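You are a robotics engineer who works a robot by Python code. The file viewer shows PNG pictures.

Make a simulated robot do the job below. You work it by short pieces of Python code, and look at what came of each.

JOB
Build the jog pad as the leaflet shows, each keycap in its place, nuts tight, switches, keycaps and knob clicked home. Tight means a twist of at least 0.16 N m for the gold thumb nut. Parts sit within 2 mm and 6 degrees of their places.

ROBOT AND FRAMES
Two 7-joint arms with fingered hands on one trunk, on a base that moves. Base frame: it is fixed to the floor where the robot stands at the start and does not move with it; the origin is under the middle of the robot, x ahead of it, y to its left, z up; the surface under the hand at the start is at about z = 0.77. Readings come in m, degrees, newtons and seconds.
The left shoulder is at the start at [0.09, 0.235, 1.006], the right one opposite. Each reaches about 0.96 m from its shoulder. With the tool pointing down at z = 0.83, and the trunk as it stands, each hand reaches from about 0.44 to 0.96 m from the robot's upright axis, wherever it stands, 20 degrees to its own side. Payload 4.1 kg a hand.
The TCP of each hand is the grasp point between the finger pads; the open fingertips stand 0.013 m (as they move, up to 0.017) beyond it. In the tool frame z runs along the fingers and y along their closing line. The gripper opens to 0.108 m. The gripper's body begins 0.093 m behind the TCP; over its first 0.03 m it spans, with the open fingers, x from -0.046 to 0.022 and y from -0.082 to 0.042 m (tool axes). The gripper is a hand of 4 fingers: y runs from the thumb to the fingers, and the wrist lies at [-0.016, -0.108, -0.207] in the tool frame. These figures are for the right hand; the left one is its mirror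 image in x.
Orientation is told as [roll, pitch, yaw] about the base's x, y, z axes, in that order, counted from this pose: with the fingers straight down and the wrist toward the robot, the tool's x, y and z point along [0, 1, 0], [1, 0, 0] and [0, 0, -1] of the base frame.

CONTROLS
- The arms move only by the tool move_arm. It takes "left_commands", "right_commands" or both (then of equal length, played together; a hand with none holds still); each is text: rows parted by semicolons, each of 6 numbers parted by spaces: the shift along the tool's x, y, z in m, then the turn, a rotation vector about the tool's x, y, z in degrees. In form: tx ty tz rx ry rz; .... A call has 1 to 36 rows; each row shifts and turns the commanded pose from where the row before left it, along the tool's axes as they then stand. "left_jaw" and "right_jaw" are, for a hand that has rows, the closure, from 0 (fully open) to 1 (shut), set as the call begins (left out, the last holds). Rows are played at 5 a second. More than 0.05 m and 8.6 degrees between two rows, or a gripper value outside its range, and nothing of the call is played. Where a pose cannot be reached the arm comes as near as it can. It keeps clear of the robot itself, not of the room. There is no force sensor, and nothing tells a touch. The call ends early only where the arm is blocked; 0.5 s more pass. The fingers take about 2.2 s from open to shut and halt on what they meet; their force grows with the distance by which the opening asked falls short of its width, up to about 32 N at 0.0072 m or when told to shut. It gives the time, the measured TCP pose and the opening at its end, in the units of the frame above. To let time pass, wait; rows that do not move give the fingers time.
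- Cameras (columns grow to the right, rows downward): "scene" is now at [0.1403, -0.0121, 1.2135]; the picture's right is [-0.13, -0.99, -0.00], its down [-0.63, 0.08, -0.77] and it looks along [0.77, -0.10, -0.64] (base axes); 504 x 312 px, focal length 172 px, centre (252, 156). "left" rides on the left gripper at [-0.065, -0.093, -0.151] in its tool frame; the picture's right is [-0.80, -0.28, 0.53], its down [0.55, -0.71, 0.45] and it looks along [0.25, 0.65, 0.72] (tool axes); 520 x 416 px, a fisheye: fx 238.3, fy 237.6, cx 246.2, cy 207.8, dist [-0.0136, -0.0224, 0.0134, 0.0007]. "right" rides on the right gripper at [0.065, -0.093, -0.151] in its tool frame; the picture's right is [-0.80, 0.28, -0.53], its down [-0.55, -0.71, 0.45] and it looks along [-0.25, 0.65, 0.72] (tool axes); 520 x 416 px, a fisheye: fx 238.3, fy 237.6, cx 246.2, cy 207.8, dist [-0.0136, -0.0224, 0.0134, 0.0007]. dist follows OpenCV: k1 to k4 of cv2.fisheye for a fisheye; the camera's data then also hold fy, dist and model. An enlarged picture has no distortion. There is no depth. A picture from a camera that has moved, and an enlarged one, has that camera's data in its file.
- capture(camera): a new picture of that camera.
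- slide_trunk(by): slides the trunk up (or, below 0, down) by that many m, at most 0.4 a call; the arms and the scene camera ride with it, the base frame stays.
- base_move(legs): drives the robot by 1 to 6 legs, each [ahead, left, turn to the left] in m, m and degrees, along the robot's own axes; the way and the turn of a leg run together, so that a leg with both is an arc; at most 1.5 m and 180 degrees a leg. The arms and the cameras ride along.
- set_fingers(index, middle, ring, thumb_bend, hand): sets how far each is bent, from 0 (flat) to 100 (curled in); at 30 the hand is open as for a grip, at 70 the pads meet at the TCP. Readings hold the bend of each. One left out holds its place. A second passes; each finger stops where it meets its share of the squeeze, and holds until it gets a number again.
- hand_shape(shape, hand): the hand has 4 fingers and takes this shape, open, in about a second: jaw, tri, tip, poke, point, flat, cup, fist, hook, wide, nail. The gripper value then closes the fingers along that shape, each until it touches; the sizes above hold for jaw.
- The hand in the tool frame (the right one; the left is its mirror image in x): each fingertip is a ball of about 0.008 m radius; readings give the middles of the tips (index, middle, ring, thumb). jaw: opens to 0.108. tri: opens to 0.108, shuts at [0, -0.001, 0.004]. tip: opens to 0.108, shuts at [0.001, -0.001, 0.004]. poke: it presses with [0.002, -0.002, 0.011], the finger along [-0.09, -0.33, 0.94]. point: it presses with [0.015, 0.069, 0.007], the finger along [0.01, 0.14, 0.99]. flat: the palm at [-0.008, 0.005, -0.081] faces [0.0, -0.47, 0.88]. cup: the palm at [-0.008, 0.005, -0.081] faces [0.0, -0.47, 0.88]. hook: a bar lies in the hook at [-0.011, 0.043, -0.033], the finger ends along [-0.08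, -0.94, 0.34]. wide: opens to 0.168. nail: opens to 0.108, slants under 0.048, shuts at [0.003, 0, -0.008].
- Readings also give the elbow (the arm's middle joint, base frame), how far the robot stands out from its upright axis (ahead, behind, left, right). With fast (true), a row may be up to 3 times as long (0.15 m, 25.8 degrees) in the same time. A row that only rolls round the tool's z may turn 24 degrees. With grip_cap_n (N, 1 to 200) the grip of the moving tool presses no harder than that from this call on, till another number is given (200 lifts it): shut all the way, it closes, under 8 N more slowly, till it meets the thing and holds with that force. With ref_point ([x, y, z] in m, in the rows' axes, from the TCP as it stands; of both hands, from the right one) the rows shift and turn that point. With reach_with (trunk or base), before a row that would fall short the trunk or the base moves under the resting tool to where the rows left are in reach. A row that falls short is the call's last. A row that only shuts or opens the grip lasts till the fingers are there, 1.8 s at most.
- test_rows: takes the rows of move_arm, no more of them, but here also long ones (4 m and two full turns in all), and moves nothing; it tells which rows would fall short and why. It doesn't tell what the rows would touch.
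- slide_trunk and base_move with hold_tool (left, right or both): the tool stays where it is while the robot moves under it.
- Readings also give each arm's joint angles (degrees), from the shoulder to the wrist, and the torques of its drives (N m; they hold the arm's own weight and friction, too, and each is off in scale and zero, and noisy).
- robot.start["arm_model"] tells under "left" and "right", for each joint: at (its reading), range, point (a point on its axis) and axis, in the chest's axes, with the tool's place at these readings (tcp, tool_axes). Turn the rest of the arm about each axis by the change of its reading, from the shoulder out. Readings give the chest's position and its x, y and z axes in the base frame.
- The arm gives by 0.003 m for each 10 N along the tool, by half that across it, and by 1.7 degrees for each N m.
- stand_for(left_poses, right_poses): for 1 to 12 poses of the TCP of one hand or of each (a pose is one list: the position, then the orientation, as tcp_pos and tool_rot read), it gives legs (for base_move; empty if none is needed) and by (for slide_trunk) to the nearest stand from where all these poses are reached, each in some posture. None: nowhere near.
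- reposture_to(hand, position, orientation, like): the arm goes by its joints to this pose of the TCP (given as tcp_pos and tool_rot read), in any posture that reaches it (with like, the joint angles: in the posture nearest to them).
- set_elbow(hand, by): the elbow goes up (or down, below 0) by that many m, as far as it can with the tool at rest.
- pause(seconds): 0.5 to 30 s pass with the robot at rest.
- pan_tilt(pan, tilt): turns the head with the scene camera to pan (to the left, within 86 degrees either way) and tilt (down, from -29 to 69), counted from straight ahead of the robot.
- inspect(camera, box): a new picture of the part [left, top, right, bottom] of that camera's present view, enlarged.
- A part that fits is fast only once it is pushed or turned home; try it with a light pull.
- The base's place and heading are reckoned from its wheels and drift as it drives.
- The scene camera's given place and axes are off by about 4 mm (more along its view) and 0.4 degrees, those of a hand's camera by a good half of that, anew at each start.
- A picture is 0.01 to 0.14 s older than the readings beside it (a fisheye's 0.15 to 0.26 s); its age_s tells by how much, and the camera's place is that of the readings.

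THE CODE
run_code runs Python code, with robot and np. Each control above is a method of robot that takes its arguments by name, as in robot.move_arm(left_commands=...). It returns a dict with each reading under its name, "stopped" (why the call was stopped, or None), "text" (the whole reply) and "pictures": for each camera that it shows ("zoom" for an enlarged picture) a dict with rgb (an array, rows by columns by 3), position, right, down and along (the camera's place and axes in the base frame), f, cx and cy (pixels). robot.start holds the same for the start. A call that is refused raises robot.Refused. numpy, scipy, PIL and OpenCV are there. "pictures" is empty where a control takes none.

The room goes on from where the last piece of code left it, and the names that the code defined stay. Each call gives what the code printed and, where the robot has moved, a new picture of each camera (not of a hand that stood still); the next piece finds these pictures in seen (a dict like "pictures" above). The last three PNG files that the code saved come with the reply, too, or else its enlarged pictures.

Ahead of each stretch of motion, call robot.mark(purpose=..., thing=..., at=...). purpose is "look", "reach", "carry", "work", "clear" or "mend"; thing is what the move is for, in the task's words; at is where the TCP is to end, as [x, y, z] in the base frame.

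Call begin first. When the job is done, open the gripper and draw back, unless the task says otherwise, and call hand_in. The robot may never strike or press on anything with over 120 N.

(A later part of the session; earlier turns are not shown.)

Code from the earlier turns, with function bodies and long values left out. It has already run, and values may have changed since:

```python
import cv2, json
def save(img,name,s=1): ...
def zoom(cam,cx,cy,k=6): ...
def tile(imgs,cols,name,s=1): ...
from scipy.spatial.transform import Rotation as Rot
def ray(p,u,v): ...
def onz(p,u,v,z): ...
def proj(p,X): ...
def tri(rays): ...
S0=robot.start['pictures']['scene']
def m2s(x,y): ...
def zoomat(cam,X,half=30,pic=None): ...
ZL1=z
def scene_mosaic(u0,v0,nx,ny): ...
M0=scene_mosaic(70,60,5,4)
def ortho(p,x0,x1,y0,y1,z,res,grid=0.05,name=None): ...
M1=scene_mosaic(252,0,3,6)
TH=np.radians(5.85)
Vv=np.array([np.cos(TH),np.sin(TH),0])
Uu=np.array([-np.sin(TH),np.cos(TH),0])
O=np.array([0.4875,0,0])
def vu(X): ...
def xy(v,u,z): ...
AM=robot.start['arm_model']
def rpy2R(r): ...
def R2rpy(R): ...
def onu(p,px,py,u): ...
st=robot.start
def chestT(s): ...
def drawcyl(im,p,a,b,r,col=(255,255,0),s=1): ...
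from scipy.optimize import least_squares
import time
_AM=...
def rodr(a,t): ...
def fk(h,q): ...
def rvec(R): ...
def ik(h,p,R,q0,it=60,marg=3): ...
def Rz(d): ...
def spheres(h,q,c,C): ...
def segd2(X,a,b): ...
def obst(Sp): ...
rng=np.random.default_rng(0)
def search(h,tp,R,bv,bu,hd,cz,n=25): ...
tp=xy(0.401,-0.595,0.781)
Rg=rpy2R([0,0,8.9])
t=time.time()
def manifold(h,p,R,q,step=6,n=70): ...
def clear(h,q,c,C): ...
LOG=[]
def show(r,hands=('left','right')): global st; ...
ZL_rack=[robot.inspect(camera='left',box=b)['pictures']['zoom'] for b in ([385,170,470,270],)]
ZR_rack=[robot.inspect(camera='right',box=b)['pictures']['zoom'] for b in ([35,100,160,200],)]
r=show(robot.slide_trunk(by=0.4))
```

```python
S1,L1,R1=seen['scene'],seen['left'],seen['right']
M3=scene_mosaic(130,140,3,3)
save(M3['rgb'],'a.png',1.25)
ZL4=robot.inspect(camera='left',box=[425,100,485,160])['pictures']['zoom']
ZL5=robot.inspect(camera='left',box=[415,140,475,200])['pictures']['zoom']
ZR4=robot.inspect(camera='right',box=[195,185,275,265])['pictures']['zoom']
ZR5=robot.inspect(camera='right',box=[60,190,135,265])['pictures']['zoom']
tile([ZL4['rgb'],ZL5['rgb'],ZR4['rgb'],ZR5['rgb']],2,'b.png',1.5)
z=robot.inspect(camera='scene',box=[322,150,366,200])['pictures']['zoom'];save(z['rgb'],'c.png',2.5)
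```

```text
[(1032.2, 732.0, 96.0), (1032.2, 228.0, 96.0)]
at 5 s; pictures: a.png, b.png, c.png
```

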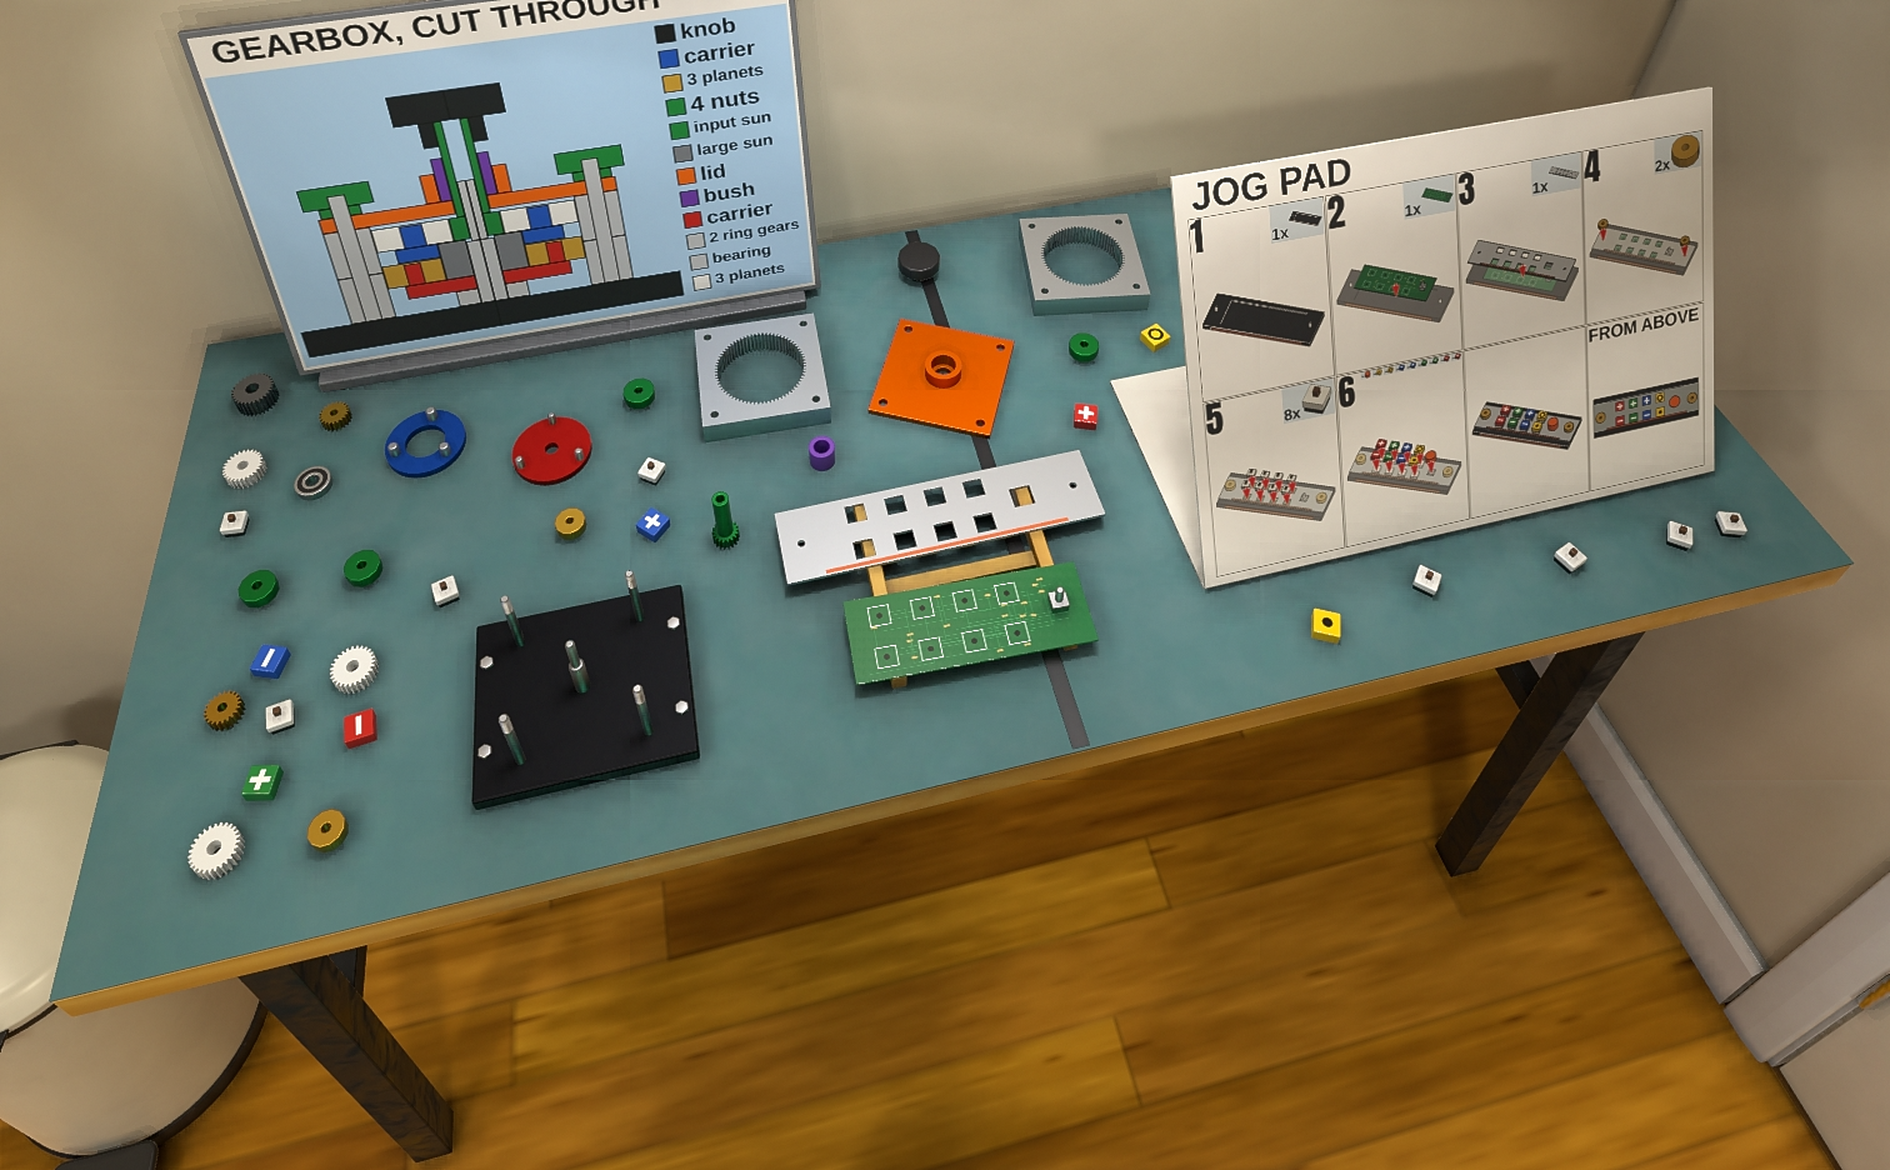

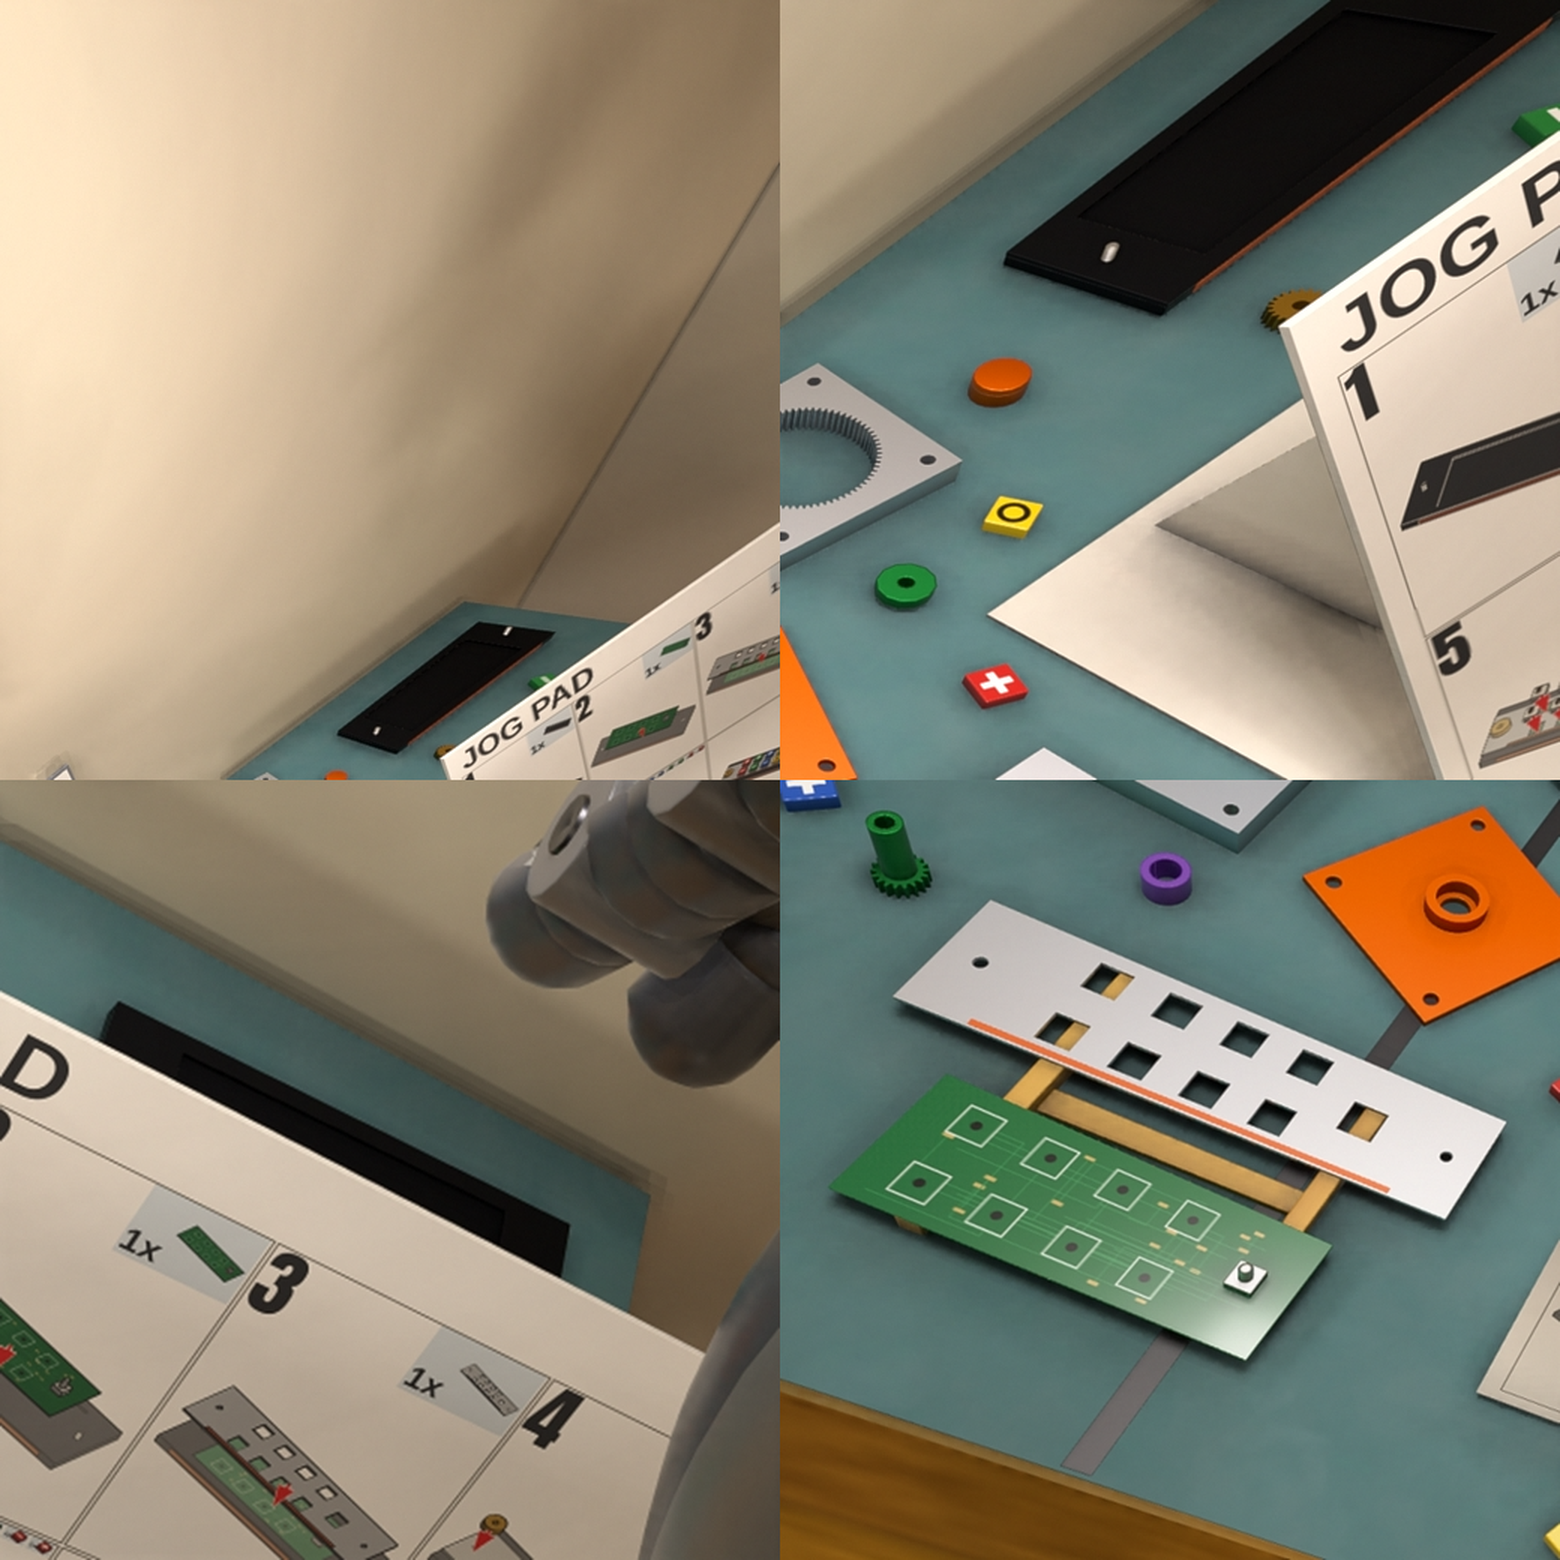

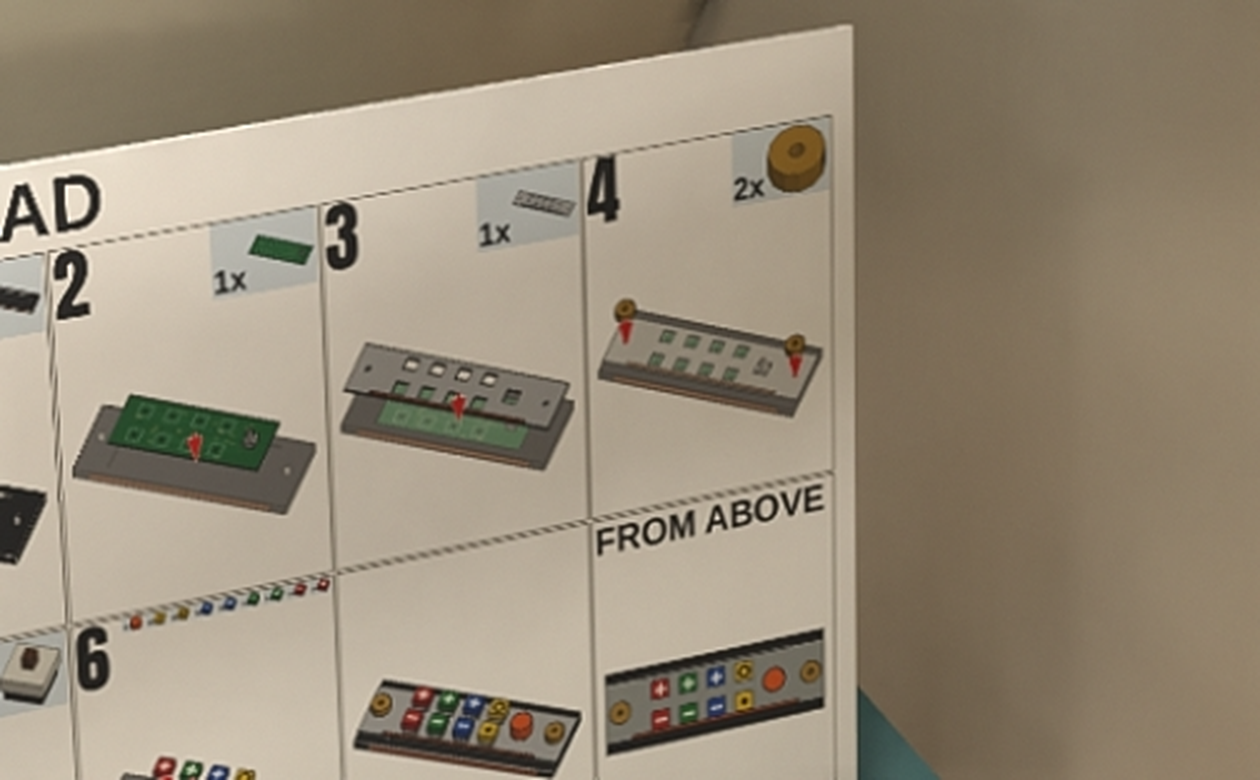

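```python
def patch(p,X,half,res,yaw=0):
    n=int(round(half/res));g=(np.arange(-n,n+1))*res
    a=np.radians(yaw);ex=np.array([np.cos(a),np.sin(a),0]);ey=np.array([-np.sin(a),np.cos(a),0])
    G=np.array(X)-g[:,None,None]*ex-g[None,:,None]*ey
    uv=proj(p,G.reshape(-1,3)).astype(np.float32)-np.float32(PIXOFF)
    return cv2.remap(p['rgb'],uv[:,0].reshape(G.shape[:2]),uv[:,1].reshape(G.shape[:2]),cv2.INTER_CUBIC),G
PIXOFF=0.5
def dot(p,X):
    im,G=patch(p,X,0.007,0.0001);f=im.astype(float);gr=cv2.GaussianBlur(f[...,1]-0.5*(f[...,0]+f[...,2]),(0,0),3)
    lum=cv2.GaussianBlur(f[...,1],(0,0),8);i,j=np.unravel_index(np.argmin(lum),lum.shape)
    g=cv2.GaussianBlur(f[...,1],(0,0),1.5);yy,xx=np.mgrid[:g.shape[0],:g.shape[1]];d=np.hypot(yy-i,xx-j)
    bg=np.median(g[(d>30)&(d<42)]);w=np.clip((bg-g)/(bg-lum[i,j])-0.3,0,0.5)*(d<32)
    Xc=(G*w[...,None]).sum((0,1))/w.sum();return proj(p,Xc)[0]
ZL6=robot.inspect(camera='left',box=[390,220,470,300])['pictures']['zoom']
views={'S0':M0,'S1':M3,'L0':ZL_rack[0],'R0':ZR_rack[0],'R1':ZR5,'L1':ZL6}
dots0=[(1183,458),(1242,450),(1302,443),(1360,435),(1193,500),(1255,492),(1316,484),(1376,476)]
DO=[]
for k,d in enumerate(dots0):
    X=onz(S0,*m2s(*d),0.786);rs=[];ob={}
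    for n,p in views.items():
        uv=proj(p,X)[0]
        if 15<uv[0]<p['rgb'].shape[1]-15 and 15<uv[1]<p['rgb'].shape[0]-15:
            ob[n]=dot(p,X);rs.append(ray(p,*ob[n]))
    X,e=tri(rs);DO.append(ob);print(vu(X),list(ob),np.round(np.array(e)*1000,1))
def T(n,*obs):
    X,e=tri([ray(p,x,y) for p,x,y in obs]);print(n,vu(X),np.round(np.array(e)*1000,1));return X
s0=lambda x,y:(S0,*m2s(x,y)); s1=lambda x,y:(M3,x/1.25,y/1.25); r1=lambda x,y:(ZR5,(x-780)/1.5,(y-780)/1.5); r0=lambda x,y:(ZR_rack[0],x,y); l0=lambda x,y:(ZL_rack[0],x,y)
l1=lambda x,y:(ZL5,(x-780)/1.5,y/1.5); l1b=lambda x,y:(ZL4,x/1.5,y/1.5); r1b=lambda x,y:(ZR4,x/1.5,(y-780)/1.5); l0b=lambda x,y:(ZL1,x/2,y/2)
T('holeL',s0(1076,384),s1(801,543.5),r1(980,962),r0(195,183),l0(127,251))
T('holeR',s0(1446,328),s1(1073,485),r1(1446,1157),r0(467.5,331))
T('plBL',s0(1042,355),s1(775,514),r1(990,900),r0(204,155),l0(43,231))
T('plFL',s0(1057,425),s1(788,584),r1(894,996),r0(137,187),l0(163,317))
T('plBR',s0(1454,296),s1(1079,451),r1(1506,1122),r0(498,320))
T('plFR',s0(1491,356),s1(1104,514),r1(1445,1218),r0(471,361))
T('bdBL',s0(1133,443),s1(844,602),r1(947,1073),r0(173,236),l0(297,308))
T('bdFL',s0(1150,528),s1(856,683),r1(829,1187),r0(83,280),l0(491,442))
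T('bdBR',s0(1451,405),s1(1073,563),r1(1332,1245),r0(406,367))
T('bdFR',s0(1490,484),s1(1098,638),r1(1246,1358),r0(358,416))
T('shaft',s0(1436,419),s1(1060,591),r1(1246,1268),r0(356,363))
T('tapeL',s0(1459,609),s1(1072,748),r1(1060,1465),r0(237,468))
T('tapeR',s0(1484,605),s1(1089,745),r1(1092,1474),r0(259,476))
T('railL',s0(1202,543),s1(893,688),r1(899,1227),r0(132,318))
T('caseBLtop',l1(1007,254),r1b(118,1001),l0b(485,690))
T('caseBRtop',l1b(479,622),r1b(570,1223),l0b(922,312))
T('stud1top',l1(1111,247),l0b(625,628))
T('stud1bot',l1(1107,258),l0b(611,653))
T('caseFLb',l1(1162,314),l0b(692,696))
T('knobtop',l1(1001,375),l0b(495,785),s0(1595,131))
T('yring',l1(1013,512),l0b(524,901),s0(1544,195),s1(1156,334))
T('leafTL',s1(1172,176),l1(1290,322),(M1,234/.8,384/.8))
print(vu(onz(*l1(1545,120),0.779)),vu(onz(*l1b(554,632),0.782)),vu(onz(*l1b(506,635),0.782)))
```

```text
[ 0.107  -0.0598  0.7916] ['S0', 'S1', 'L0', 'R0', 'R1', 'L1'] [0.8 4.5 1.1 3.6 1.  2.5]
[ 0.1062 -0.0894  0.7913] ['S0', 'S1', 'L0', 'R0', 'R1', 'L1'] [0.8 4.3 1.  3.5 0.8 2. ]
[ 0.1053 -0.1191  0.791 ] ['S0', 'S1', 'R0', 'R1', 'L1'] [1.  4.1 3.7 0.8 2.2]
[ 0.1044 -0.1488  0.7908] ['S0', 'S1', 'R0', 'R1', 'L1'] [1.1 4.  3.5 0.8 2.4]
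[ 0.0774 -0.0587  0.7916] ['S0', 'S1', 'L0', 'R0', 'R1', 'L1'] [0.9 4.5 0.9 3.7 0.8 2.3]
[ 0.0766 -0.0884  0.7912] ['S0', 'S1', 'R0', 'R1', 'L1'] [1.  4.3 3.7 0.8 2.2]
[ 0.0756 -0.1181  0.791 ] ['S0', 'S1', 'R0', 'R1', 'L1'] [1.2 4.2 3.7 0.7 2.3]
[ 0.0746 -0.1478  0.7909] ['S0', 'S1', 'R0', 'R1', 'L1'] [1.3 4.1 3.7 0.7 2.5]
holeL [ 0.1725 -0.0158  0.7927] [0.8 4.7 1.  4.4 1.9]
holeR [ 0.1785 -0.2203  0.7898] [0.6 3.2 0.6 3.2]
plBL [ 0.2008 -0.0009  0.7925] [1.5 4.6 1.4 4.3 2.3]
plFL [ 0.1434 -0.0022  0.793 ] [0.4 4.6 1.1 3.8 1.9]
plBR [ 0.2069 -0.2346  0.7899] [1.2 2.6 0.8 2.7]
plFR [ 0.1517 -0.2358  0.7879] [0.7 2.7 1.4 2.6]
bdBL [ 0.1228 -0.0374  0.7908] [0.8 4.3 1.3 4.2 2.4]
bdFL [ 0.0637 -0.0352  0.7915] [0.5 5.2 0.3 4.5 1.6]
bdBR [ 0.119  -0.2011  0.7866] [1.  3.2 0.9 4.2]
bdFR [ 0.0611 -0.1992  0.7868] [0.3 3.7 1.3 2.7]
shaft [ 0.09   -0.1805  0.8057] [0.9 3.3 0.7 4. ]
tapeL [ 0.0006 -0.1626  0.7731] [0.8 4.2 1.  4.1]
tapeR [ 0.0012 -0.1744  0.7718] [0.8 3.6 0.9 3.8]
railL [ 0.0632 -0.0588  0.7759] [0.9 4.6 0.6 4.9]
caseBLtop [ 0.4305 -0.4715  0.789 ] [1.4 1.  1.3]
caseBRtop [ 0.441  -0.7052  0.7892] [2.1 1.2 1.6]
stud1top [ 0.3944 -0.4939  0.7947] [0.7 0.7]
stud1bot [ 0.3952 -0.4946  0.7848] [0.1 0.1]
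caseFLb [ 0.3564 -0.4893  0.7665] [1.6 1.6]
knobtop [ 0.3727 -0.4036  0.7877] [1.5 1.  1.8]
yring [ 0.3084 -0.3376  0.7847] [1.9 1.3 2.1 2. ]
leafTL [ 0.2347 -0.289   1.0372] [2.3 2.9 2.4]
[ 0.3245 -0.645   0.779 ] [ 0.3673 -0.7198  0.782 ] [ 0.4036 -0.7022  0.782 ]
at 5 s; pictures: 107_zoom.png
```

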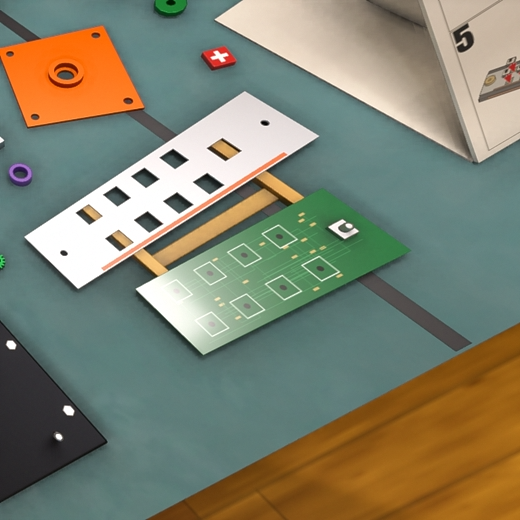

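```python
tp=xy(0.398,-0.59,0.781);Rg=rpy2R([0,0,8.5])
for bv,bu,hd in [(-0.25,-0.12,0),(-0.22,-0.12,0),(-0.25,-0.18,0),(-0.25,-0.15,10)]:
  for cz in (1.04,1.12,1.2,1.3):
    C=Rz(np.degrees(TH)+hd);c=xy(bv,bu,cz);print('---',bv,bu,hd,cz)
    q,ok=ik('right',C.T@(tp-c),C.T@Rg,[90,20,135,70,-50,-50,-95])
    if not ok: print('no');continue
    for qq in manifold('right',C.T@(tp-c),C.T@Rg,q,8,10)[::2]:
        if qq[2]>112: print(np.round(qq),np.round(clear('right',qq,c,C),3),np.round(vu(C@fk('right',qq)[2][3]+c),2))
```

```text
--- -0.25 -0.12 0 1.04
[110.  20. 142.  84. -73. -55. -95.] [0.048 0.019] [ 0.2  -0.35  1.18]
[105.  14. 133.  85. -66. -63. -91.] [0.031 0.019] [ 0.21 -0.33  1.14]
[100.   9. 124.  86. -60. -70. -87.] [-0.011  0.019] [ 0.22 -0.31  1.1 ]
[ 94.   5. 114.  87. -54. -77. -82.] [-0.042  0.019] [ 0.22 -0.29  1.06]
--- -0.25 -0.12 0 1.12
[ 99.  17. 141.  81. -62. -56. -98.] [0.053 0.019] [ 0.22 -0.36  1.19]
[ 95.  11. 131.  82. -56. -63. -93.] [0.037 0.019] [ 0.22 -0.33  1.15]
[ 90.   6. 122.  83. -50. -70. -88.] [-0.002  0.019] [ 0.22 -0.31  1.11]
--- -0.25 -0.12 0 1.2
[  91.   17.  144.   75.  -56.  -53. -101.] [0.056 0.019] [ 0.22 -0.37  1.21]
[ 87.  11. 134.  76. -50. -59. -95.] [0.05  0.019] [ 0.22 -0.35  1.18]
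[ 82.   6. 124.  77. -44. -65. -90.] [0.029 0.019] [ 0.21 -0.33  1.14]
[ 77.   2. 113.  78. -38. -70. -83.] [0.003 0.019] [ 0.2  -0.31  1.1 ]
--- -0.25 -0.12 0 1.3
[ 78.  14. 141.  63. -47. -50. -99.] [0.053 0.019] [ 0.21 -0.39  1.22]
[ 74.   9. 131.  64. -41. -55. -93.] [0.046 0.019] [ 0.2  -0.36  1.19]
[ 70.   5. 120.  66. -34. -59. -87.] [0.033 0.019] [ 0.19 -0.34  1.16]
--- -0.22 -0.12 0 1.04
[ 111.   20.  142.   90.  -71.  -57. -100.] [0.057 0.019] [ 0.23 -0.35  1.19]
[106.  14. 133.  91. -65. -65. -96.] [0.038 0.019] [ 0.24 -0.33  1.15]
[101.   8. 124.  92. -59. -73. -92.] [-0.005  0.019] [ 0.25 -0.3   1.11]
[ 95.   4. 114.  93. -53. -80. -87.] [-0.036  0.019] [ 0.25 -0.29  1.06]
--- -0.22 -0.12 0 1.12
[ 100.   17.  141.   87.  -60.  -59. -103.] [0.061 0.019] [ 0.25 -0.35  1.2 ]
[ 96.  11. 132.  88. -54. -66. -98.] [0.043 0.019] [ 0.25 -0.33  1.16]
[ 90.   5. 122.  89. -49. -73. -92.] [-0.     0.019] [ 0.25 -0.31  1.11]
[ 84.   1. 112.  90. -43. -79. -86.] [-0.044  0.019] [ 0.24 -0.29  1.07]
--- -0.22 -0.12 0 1.2
[  92.   17.  144.   82.  -53.  -56. -107.] [0.063 0.019] [ 0.25 -0.37  1.22]
[  88.   11.  134.   82.  -48.  -63. -101.] [0.06  0.019] [ 0.25 -0.34  1.18]
[ 83.   5. 125.  84. -42. -68. -94.] [0.027 0.019] [ 0.24 -0.32  1.14]
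[ 77.   1. 114.  85. -36. -73. -88.] [-0.011  0.019] [ 0.23 -0.3   1.1 ]
--- -0.22 -0.12 0 1.3
[  79.   14.  142.   70.  -44.  -54. -106.] [0.061 0.019] [ 0.24 -0.38  1.22]
[ 75.   8. 132.  71. -38. -59. -99.] [0.056 0.019] [ 0.23 -0.36  1.19]
[ 71.   4. 121.  73. -32. -63. -92.] [0.043 0.019] [ 0.22 -0.33  1.16]
--- -0.25 -0.18 0 1.04
[111.  10. 140.  91. -67. -56. -93.] [0.046 0.019] [ 0.2  -0.35  1.17]
[107.   4. 131.  91. -62. -64. -89.] [0.023 0.019] [ 0.21 -0.32  1.13]
[101.  -1. 121.  92. -57. -71. -84.] [-0.016  0.019] [ 0.21 -0.31  1.09]
--- -0.25 -0.18 0 1.12
[103.  11. 144.  88. -59. -54. -99.] [0.054 0.019] [ 0.22 -0.37  1.2 ]
[ 99.   4. 134.  88. -54. -61. -93.] [0.046 0.019] [ 0.21 -0.34  1.16]
[ 94.  -1. 124.  89. -50. -67. -87.] [0.011 0.019] [ 0.21 -0.32  1.12]
[ 88.  -6. 114.  90. -45. -73. -81.] [-0.014  0.019] [ 0.2  -0.3   1.08]
--- -0.25 -0.18 0 1.2
[  93.    7.  141.   82.  -50.  -54. -100.] [0.055 0.019] [ 0.22 -0.37  1.21]
[ 89.   1. 131.  83. -45. -60. -93.] [0.046 0.019] [ 0.21 -0.34  1.17]
[ 84.  -4. 121.  84. -41. -65. -86.] [0.022 0.019] [ 0.2  -0.32  1.13]
--- -0.25 -0.18 0 1.3
[  82.    8.  144.   70.  -44.  -48. -102.] [0.056 0.019] [ 0.21 -0.4   1.23]
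[ 78.   3. 133.  71. -39. -53. -95.] [0.049 0.019] [ 0.2  -0.37  1.2 ]
[ 74.  -2. 122.  72. -34. -57. -88.] [0.036 0.019] [ 0.19 -0.35  1.17]
--- -0.25 -0.15 10 1.04
[ 112.   31.  142.   93.  -72.  -53. -104.] [0.059 0.019] [ 0.23 -0.37  1.21]
[ 107.   24.  134.   94.  -67.  -62. -100.] [0.058 0.019] [ 0.24 -0.34  1.17]
[101.  19. 126.  94. -61. -70. -95.] [0.018 0.019] [ 0.25 -0.31  1.13]
[ 95.  14. 117.  95. -55. -77. -90.] [-0.022  0.019] [ 0.25 -0.29  1.08]
--- -0.25 -0.15 10 1.12
[ 100.   28.  143.   90.  -61.  -56. -108.] [0.063 0.019] [ 0.25 -0.37  1.21]
[  96.   21.  135.   91.  -56.  -64. -102.] [0.062 0.019] [ 0.26 -0.34  1.18]
[ 90.  15. 126.  92. -50. -71. -96.] [0.02  0.019] [ 0.26 -0.31  1.13]
[ 85.  10. 117.  93. -45. -77. -89.] [-0.025  0.019] [ 0.25 -0.29  1.09]
--- -0.25 -0.15 10 1.2
[  89.   24.  143.   85.  -51.  -58. -108.] [0.064 0.019] [ 0.26 -0.37  1.21]
[  85.   18.  134.   86.  -46.  -64. -101.] [0.061 0.019] [ 0.26 -0.34  1.18]
[ 80.  12. 125.  87. -40. -70. -94.] [0.021 0.019] [ 0.25 -0.31  1.14]
[ 74.   7. 115.  88. -35. -75. -87.] [-0.021  0.019] [ 0.24 -0.3   1.09]
--- -0.25 -0.15 10 1.3
[  76.   21.  143.   74.  -41.  -56. -106.] [0.062 0.019] [ 0.25 -0.38  1.22]
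[ 72.  15. 133.  75. -36. -61. -99.] [0.057 0.019] [ 0.24 -0.35  1.19]
[ 68.  10. 123.  76. -30. -65. -92.] [0.04  0.019] [ 0.22 -0.33  1.16]
[ 63.   5. 112.  78. -24. -68. -84.] [0.009 0.019] [ 0.2  -0.32  1.12]
at 5 s; pictures: none, as the robot has not moved
```

```python
from scipy.spatial.transform import Slerp
from scipy.ndimage import gaussian_filter1d
def pose(h,s=None):
    s=s or st; return np.array(s[h+'_tcp_pos']),rpy2R(s[h+'_tool_rot'])
def plan(p0,R0_,wps,v=0.035,w=7.0,blend=0.02,n=None,vend=None):
    """wps: list of (p,R or None); gives poses, one a row, on a rounded path with eased ends"""
    Ps=[np.array(p0,float)]+[np.array(a[0],float) for a in wps]
    dense=[Ps[0]];key=[0]
    for a,b in zip(Ps[:-1],Ps[1:]):
        m=max(2,int(np.linalg.norm(b-a)/0.001));dense+=[a+(b-a)*t for t in np.linspace(0,1,m+1)[1:]];key.append(len(dense)-1)
    D=np.array(dense);N=len(D)
    if blend>0 and len(wps)>1:
        sg=blend/0.001/2;pad=min(N-1,int(4*sg)+1)
        E=np.vstack([2*D[0]-D[1:pad+1][::-1],D,2*D[-1]-D[-pad-1:-1][::-1]])
        D=gaussian_filter1d(E,sg,axis=0,mode='nearest')[pad:pad+N];D[0]=Ps[0];D[-1]=Ps[-1]
    kk=[0];RR=[R0_]
    for k,a in zip(key[1:],wps):
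        if a[1] is not None: kk.append(k);RR.append(a[1])
    if kk[-1]!=N-1: kk.append(N-1);RR.append(RR[-1])
    sl=Slerp(kk,Rot.from_matrix(RR));Rs=sl(np.arange(N))
    dt=np.maximum(np.linalg.norm(np.diff(D,axis=0),axis=1)/v,np.degrees((Rs[:-1].inv()*Rs[1:]).magnitude())/w)+1e-9
    Tm=np.r_[0,np.cumsum(dt)];tot=Tm[-1]
    if n is None: n=max(1,int(np.ceil(tot+(2 if tot>1.5 else 0))))
    e=np.ones(n)
    if n>=4: e[0]=0.4;e[1]=0.8;e[-2]=min(e[-2],0.7);e[-1]=0.3
    s=np.interp(np.cumsum(e)/e.sum()*tot,Tm,np.arange(N));s=np.clip(s,0,N-1)
    return [(np.array([np.interp(x,np.arange(N),D[:,i]) for i in range(3)]),sl(x).as_matrix()) for x in s]
def rows(p0,R0_,poses):
    out=[];p,R=p0,R0_
    for q,Q in poses:
        t=R.T@(q-p);r=Rot.from_matrix(R.T@Q).as_rotvec(degrees=True);out.append('%.5f %.5f %.5f %.3f %.3f %.3f'%(*t,*r));p,R=q,Q
    return '; '.join(out)
def move(h,wps,jaw=None,cap=None,test=False,hold=0,**kw):
    p0,R0_=pose(h);ps=plan(p0,R0_,wps,**kw);ps=ps+[ps[-1]]*hold;a={h+'_commands':rows(p0,R0_,ps)}
    if test: r=robot.test_rows(**a);print(len(ps),r['text']);return r
    if jaw is not None:a[h+'_jaw']=jaw
    if cap is not None:a['grip_cap_n']=cap
    r=show(robot.move_arm(**a),(h,));p,R=pose(h)
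    print('  rows',len(ps),'err mm',np.round((p-ps[-1][0])*1000,1),'deg',np.round(Rot.from_matrix(R@ps[-1][1].T).as_rotvec(degrees=True),2))
    return r
tg=np.array([0.57,0.08,1.19])
t=move('left',[(tg,rpy2R([0,0,-80]))],test=True)
if 'every row is in reach' in t['text']:
    robot.mark(purpose='look',thing='gap between the right wrist and the leaflet',at=list(tg))
    move('left',[(tg,rpy2R([0,0,-80]))])
    r=show(robot.pan_tilt(pan=-10,tilt=62),())
```

```text
14 every row is in reach
left fingertips at the last pose, as now bent (base frame): [[0.57, 0.019, 1.188], [0.589, 0.021, 1.188], [0.607, 0.025, 1.192], [0.565, 0.142, 1.189]]
t 9.1 stopped None base [-0.0018, 0.0016, 0.1] chest [0.0051, -0.0009, 1.3909]
left [0.5678, 0.0796, 1.1909] vu [0.088  0.071  1.1909] [0.4, 0.1, -80.3] w 0.1074 q [52.7, 45.6, -37.1, 119.7, 82.8, -78.7, -7.3]
  rows 14 err mm [-2.2 -0.4  0.9] deg [ 0.17 -0.38 -0.3 ]
t 10.4 stopped None base [-0.0018, 0.0016, 0.1] chest [0.0051, -0.0009, 1.3909]
at 10 s; pictures: scene, left
```

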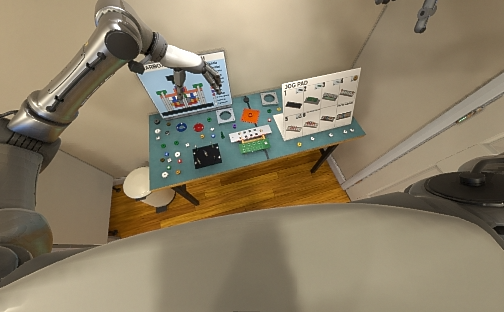

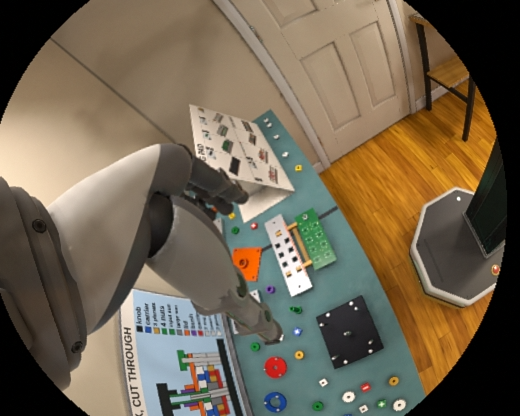

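```python
BV,BU=-0.25,-0.14
C=Rz(np.degrees(TH));c=xy(BV,BU,1.391)
hov=xy(0.398,-0.585,1.12);Rg=rpy2R([0,0,8.5])
prel=C.T@(hov-c);Rrel=C.T@Rg
q,ok=ik('right',prel,Rrel,[105,17,140,85,-65,-58,-96]);print(ok,q,prel)
cc,CC=chestT(st);q0=np.array(st['right_joint angles'])
for t in np.linspace(0,1,9):
    qq=q0+(q-q0)*t;p,R,P,A=fk('right',qq);print(np.round(CC@p+cc,2),np.round(R2rpy(R)),np.round(clear('right',qq,cc,CC),2),np.round(CC@P[3]+cc,2))
tgt=cc+prel;print(tgt,R2rpy(Rrel))
QH=q
```

```text
True [107.9116  14.1711 139.2927  86.9925 -67.4655 -57.1418 -94.1139] [ 0.648 -0.445 -0.271]
[ 0.48 -0.38  1.41] [ 0. -0.  0.] [0.29 0.49] [ 0.21 -0.6   1.4 ]
[ 0.51 -0.43  1.6 ] [ -2. -39.   5.] [0.3  0.44] [ 0.26 -0.58  1.38]
[ 0.45 -0.55  1.74] [  2. -70.  -9.] [0.32 0.36] [ 0.3  -0.55  1.38]
[ 0.37 -0.7   1.74] [ 73. -75. -94.] [0.35 0.25] [ 0.35 -0.52  1.38]
[ 0.34 -0.83  1.62] [  71.  -59. -106.] [0.28 0.17] [ 0.39 -0.47  1.39]
[ 0.4  -0.86  1.44] [ 47. -43. -91.] [0.23 0.14] [ 0.43 -0.41  1.41]
[ 0.5  -0.78  1.27] [ 25. -26. -66.] [0.23 0.18] [ 0.46 -0.35  1.44]
[ 0.6  -0.62  1.16] [ 10. -11. -35.] [0.29 0.27] [ 0.47 -0.28  1.48]
[ 0.65 -0.45  1.12] [-0. -0.  3.] [0.33 0.24] [ 0.46 -0.2   1.51]
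[ 0.6531 -0.4459  1.1199] [0.   0.   2.65]
at 10 s; pictures: none, as the robot has not moved
```

```python
tgt2=tgt+np.array([0,0,0.02])
q,ok=ik('right',tgt2-cc,Rrel,QH+np.array([1,0,2,0,0,0,0]));print(q)
robot.mark(purpose='reach',thing='jog pad case behind the leaflet',at=list(tgt2))
try:
    r=show(robot.reposture_to(hand='right',position=list(tgt2),orientation=list(R2rpy(Rrel)),like=list(q)));print(r['text'])
except robot.Refused as e: print('refused',e)
```

```text
[110.187   14.6792 139.21    87.4293 -69.9639 -57.0593 -92.933 ]
t 15.6 stopped None base [-0.0018, 0.0016, 0.1] chest [0.0066, 0.0, 1.3911]
left [0.569, 0.0825, 1.1921] vu [0.0895 0.0738 1.1921] [0.3, 0.1, -80.3] w 0.1074 q [52.9, 45.7, -36.9, 120.0, 83.1, -78.9, -7.0]
right [0.6527, -0.4454, 1.1408] vu [ 0.1189 -0.4599  1.1408] [-0.1, 0.0, 2.6] w 0.1079 q [109.4, 12.6, 135.8, 88.9, -67.7, -60.2, -92.5]
clock: 15.6
left_tcp_pos: [0.569, 0.0825, 1.1921]
left_tool_rot: [0.3, 0.1, -80.3]
left_width: 0.1074
left_shape: jaw
left_bend: [30.0, 30.0, 30.0, 30.0]
left_fingertips: [[-0.0089, 0.0611, 0.0042], [0.0107, 0.0615, 0.0041], [0.0291, 0.0619, -0.0001], [0.0067, -0.0614, 0.0024]]
left_joint angles: [52.9, 45.7, -36.9, 120.0, 83.1, -78.9, -7.0]
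left_joint torques: [21.89, 6.23, 7.82, 3.39, -0.59, 1.0, 0.19]
left_elbow: [0.3778, 0.4495, 1.2698]
right_tcp_pos: [0.6527, -0.4454, 1.1408]
right_tool_rot: [-0.1, 0.0, 2.6]
right_width: 0.1079
right_shape: jaw
right_bend: [30.0, 30.0, 30.0, 30.0]
right_fingertips: [[0.0091, 0.0608, 0.0044], [-0.0101, 0.0621, 0.0036], [-0.0275, 0.062, -0.0004], [-0.0069, -0.0615, 0.0024]]
right_joint angles: [109.4, 12.6, 135.8, 88.9, -67.7, -60.2, -92.5]
right_joint torques: [24.06, 5.33, -9.17, -3.55, 0.04, -0.19, 0.1]
right_elbow: [0.4583, -0.1902, 1.5182]
trunk travel left (down, up): [-0.9, 0.04]
robot x, y, heading: [-0.0018, 0.0016, 0.1]
stands out: [0.735, 0.289, 0.532, 0.511]
chest position: [0.0066, 0.0, 1.3911]
chest axes: [[1.0, 0.0, -0.0047], [0.0, 1.0, -0.0001], [0.0047, 0.0001, 1.0]]
head pan, tilt: [-10.0, 61.9]
at 16 s; pictures: scene, right
```

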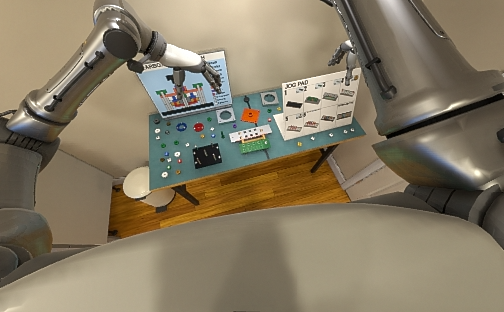

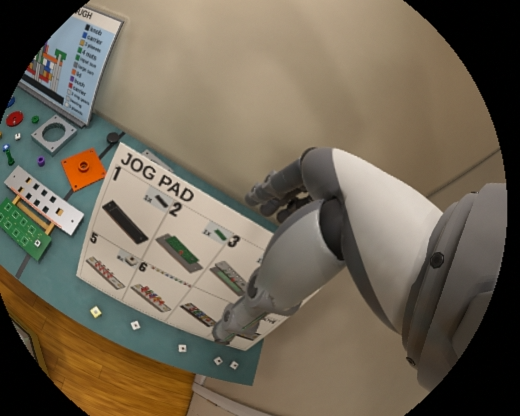

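```python
def zat(cam,X,rad=None,k=6,pic=None):
    """enlarged picture centred on the 3D point X; rad = half size in m at that point"""
    p=pic or robot.capture(camera=cam)['pictures'][cam]
    X=np.array(X);W,H=(504,312) if cam=='scene' else (520,416)
    if rad is None:
        u,v=proj(p,X)[0];hw,hh=(W/k/2,H/k/2) if cam=='scene' else (W/k/2,W/k/2);b=[u-hw,v-hh,u+hw,v+hh]
    else:
        d=X-p['position'];d/=np.linalg.norm(d);e1=np.cross(d,p['down']);e1/=np.linalg.norm(e1);e2=np.cross(d,e1)
        uv=proj(p,[X+rad*e1,X-rad*e1,X+rad*e2,X-rad*e2]);b=[*uv.min(0),*uv.max(0)]
    b=[int(round(max(0,b[0]))),int(round(max(0,b[1]))),int(round(min(W,b[2]))),int(round(min(H,b[3])))]
    z=dict(robot.inspect(camera=cam,box=b)['pictures']['zoom']);z['cam']=cam;z['st']=LOG[-1] if LOG else None;return z
bc=xy(0.11,-0.105,0.79)
for n,cam in (('L2','left'),('R2','right'),('S2','scene')): views[n]=zat(cam,bc,0.085 if cam!='scene' else None)
tile([views[n]['rgb'] for n in ('L2','R2','S2')],3,'a.png')
def leg_to(x,y,hd):
    x0,y0,h0=st['robot x, y, heading'];d=Rz(-(h0+hd)/2)@np.array([x-x0,y-y0,0]);th=np.radians(hd-h0)
    k=1/np.sinc(th/2/np.pi);return [float(d[0]*k),float(d[1]*k),float(hd-h0)]
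g=xy(-0.275,-0.14,0);lg=leg_to(g[0],g[1],5.85);print(g,lg)
robot.mark(purpose='reach',thing='jog pad case behind the leaflet',at=list(xy(0.38,-0.585,1.14)))
r=show(robot.base_move(legs=[lg]));print(r['stands out'])
```

```text
[ 0.2282 -0.1673  0.    ] [0.22101838990481085, -0.18068544020819038, 5.75]
t 18.3 stopped None base [0.2289, -0.1753, 5.5] chest [0.2379, -0.171, 1.3913]
left [0.7881, -0.035, 1.1918] vu [ 0.2955 -0.0655  1.1918] [0.1, 0.1, -74.7] w 0.1074 q [52.8, 45.8, -36.8, 120.0, 83.2, -78.8, -6.9]
right [0.9227, -0.5526, 1.1399] vu [ 0.3766 -0.5941  1.1399] [-0.1, 0.1, 8.2] w 0.1079 q [109.3, 12.6, 135.8, 88.9, -67.6, -60.3, -92.6]
[0.736, 0.289, 0.532, 0.511]
at 18 s; pictures: scene, right, left, a.png
```

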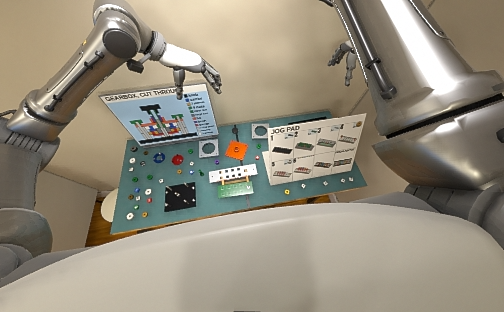

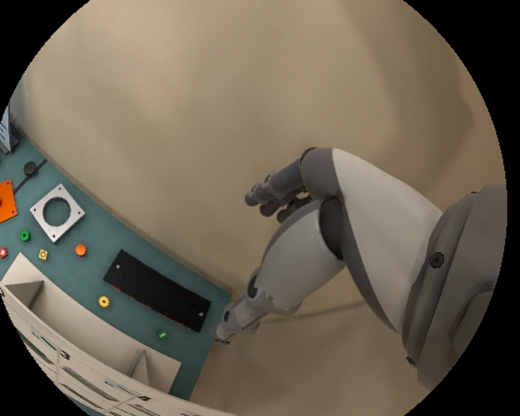

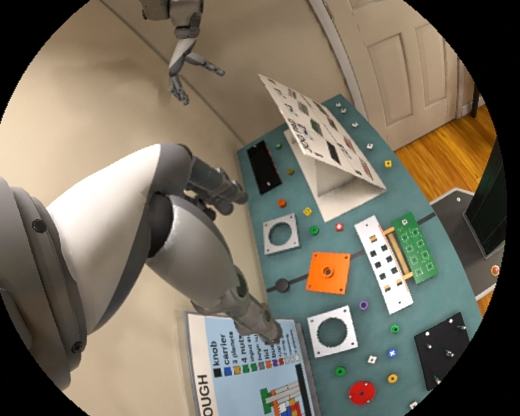

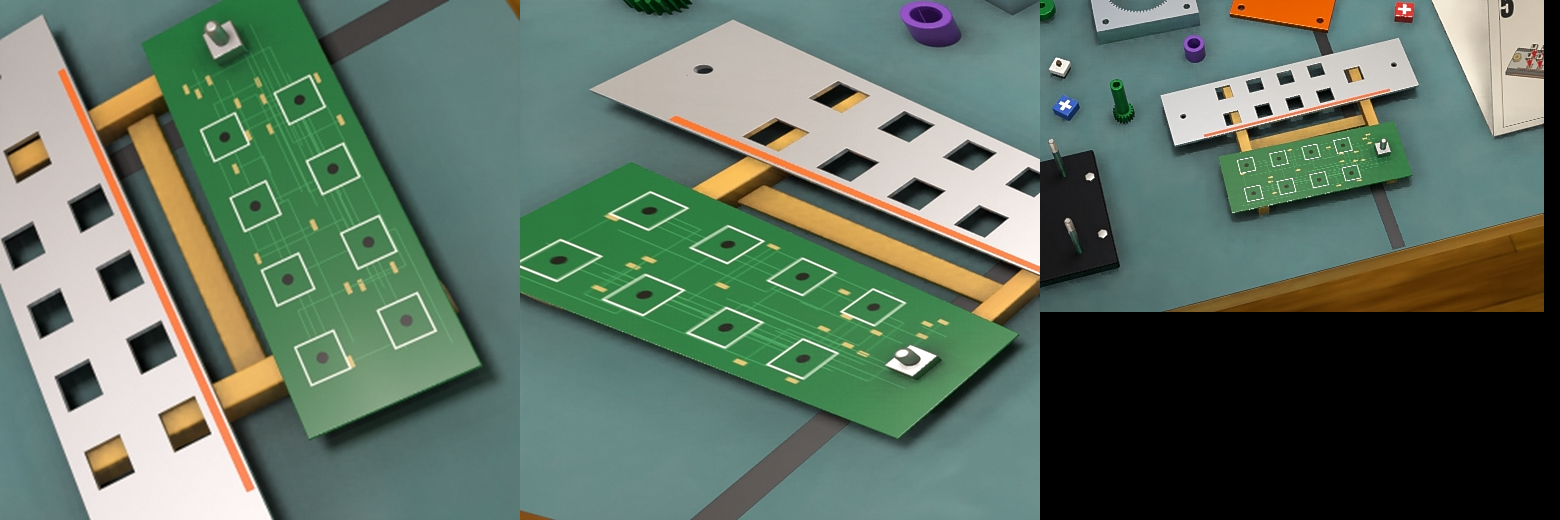

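```python
for n,p in views.items(): p['cam']={'S':'scene','L':'left','R':'right'}[n[0]]
views1={'L3':zat('left',bc,0.09),'S3':zat('scene',bc)}
CAL={c:np.zeros(6) for c in ('scene','left','right')}
def cal(p,cam=None,x=None):
    cam=cam or p['cam'];x=CAL[cam] if x is None else x
    B=np.array([p['right'],p['down'],p['along']]).T;U_,_,V_=np.linalg.svd(B);B=U_@V_
    q=dict(p);q['position']=np.array(p['position'])+B@x[:3];B2=B@Rot.from_rotvec(x[3:]).as_matrix()
    q['right'],q['down'],q['along']=B2.T;q['cam']=cam;return q
Xd=[tri([ray(views[n],*o[n]) for n in o])[0] for o in DO]
def measure_dots(p,Xs):
    out={}
    for k,X in enumerate(Xs):
        uv=proj(p,X)[0]
        if 15<uv[0]<p['rgb'].shape[1]-15 and 15<uv[1]<p['rgb'].shape[0]-15:
            u=dot(p,X);u=dot(p,onz(p,*u,X[2]));out[k]=u
    return out
OB={n:measure_dots(p,Xd) for n,p in views.items()}
grid=np.array([[0.015,0.045-0.03*k,0] for k in range(4)]+[[-0.015,0.045-0.03*k,0] for k in range(4)])
cams=['scene','left','right']
def ba(x,ret=False):
    G=x[18:21]+grid@Rz(x[21]).T*x[22];res=[];per={}
    for i,(n,ob) in enumerate(OB.items()):
        p=views[n];k=cams.index(p['cam']);e=x[23+6*i:29+6*i];q=cal(p,x=x[6*k:6*k+6]+e);ks=list(ob)
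        d=(proj(q,G[ks])-np.array([ob[j] for j in ks]))/p['f']*((G[ks]-q['position'])@q['along'])[:,None]
        res+=list(d.ravel()/0.0002);per[n]=(np.round(np.sqrt((d**2).mean())*1000,2),np.round(e[:3]*1000,1),np.round(np.degrees(e[3:]),2))
        res+=list(e/np.array([0.0004]*3+[np.radians(0.05)]*3))
    for k,s in enumerate((1,0.55,0.55)): res+=list(x[6*k:6*k+6]/(s*np.array([0.003,0.003,0.005]+[np.radians(0.3)]*3)))
    return per if ret else np.array(res)
x0=np.zeros(23+6*len(OB));x0[18:21]=np.mean(Xd,0);x0[21]=4;x0[22]=1
sol=least_squares(ba,x0,x_scale='jac',loss='soft_l1');x=sol.x
for k,c_ in enumerate(cams): print(c_,np.round(x[6*k:6*k+3]*1000,1),np.round(np.degrees(x[6*k+3:6*k+6]),2));CAL[c_]=x[6*k:6*k+6].copy()
print(vu(x[18:21]),x[21:23]);[print(n,v) for n,v in ba(x,True).items()]
cc_=xy(0.398,-0.6,0.78)
ZC=zat('right',cc_,0.16);ZC2=zat('left',cc_,0.13)
tile([ZC['rgb'],ZC2['rgb']],2,'a.png',1.7)
```

```text
code15:13: RuntimeWarning: divide by zero encountered in divide
  bg=np.median(g[(d>30)&(d<42)]);w=np.clip((bg-g)/(bg-lum[i,j])-0.3,0,0.5)*(d<32)
code15:13: RuntimeWarning: invalid value encountered in divide
  bg=np.median(g[(d>30)&(d<42)]);w=np.clip((bg-g)/(bg-lum[i,j])-0.3,0,0.5)*(d<32)
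Traceback (most recent call last):
  File "code21", line 31, in <module>
    sol=least_squares(ba,x0,x_scale='jac',loss='soft_l1');x=sol.x
ValueError: Residuals are not finite in the initial point.
at 18 s; pictures: 123_zoom.png, 125_zoom.png
```

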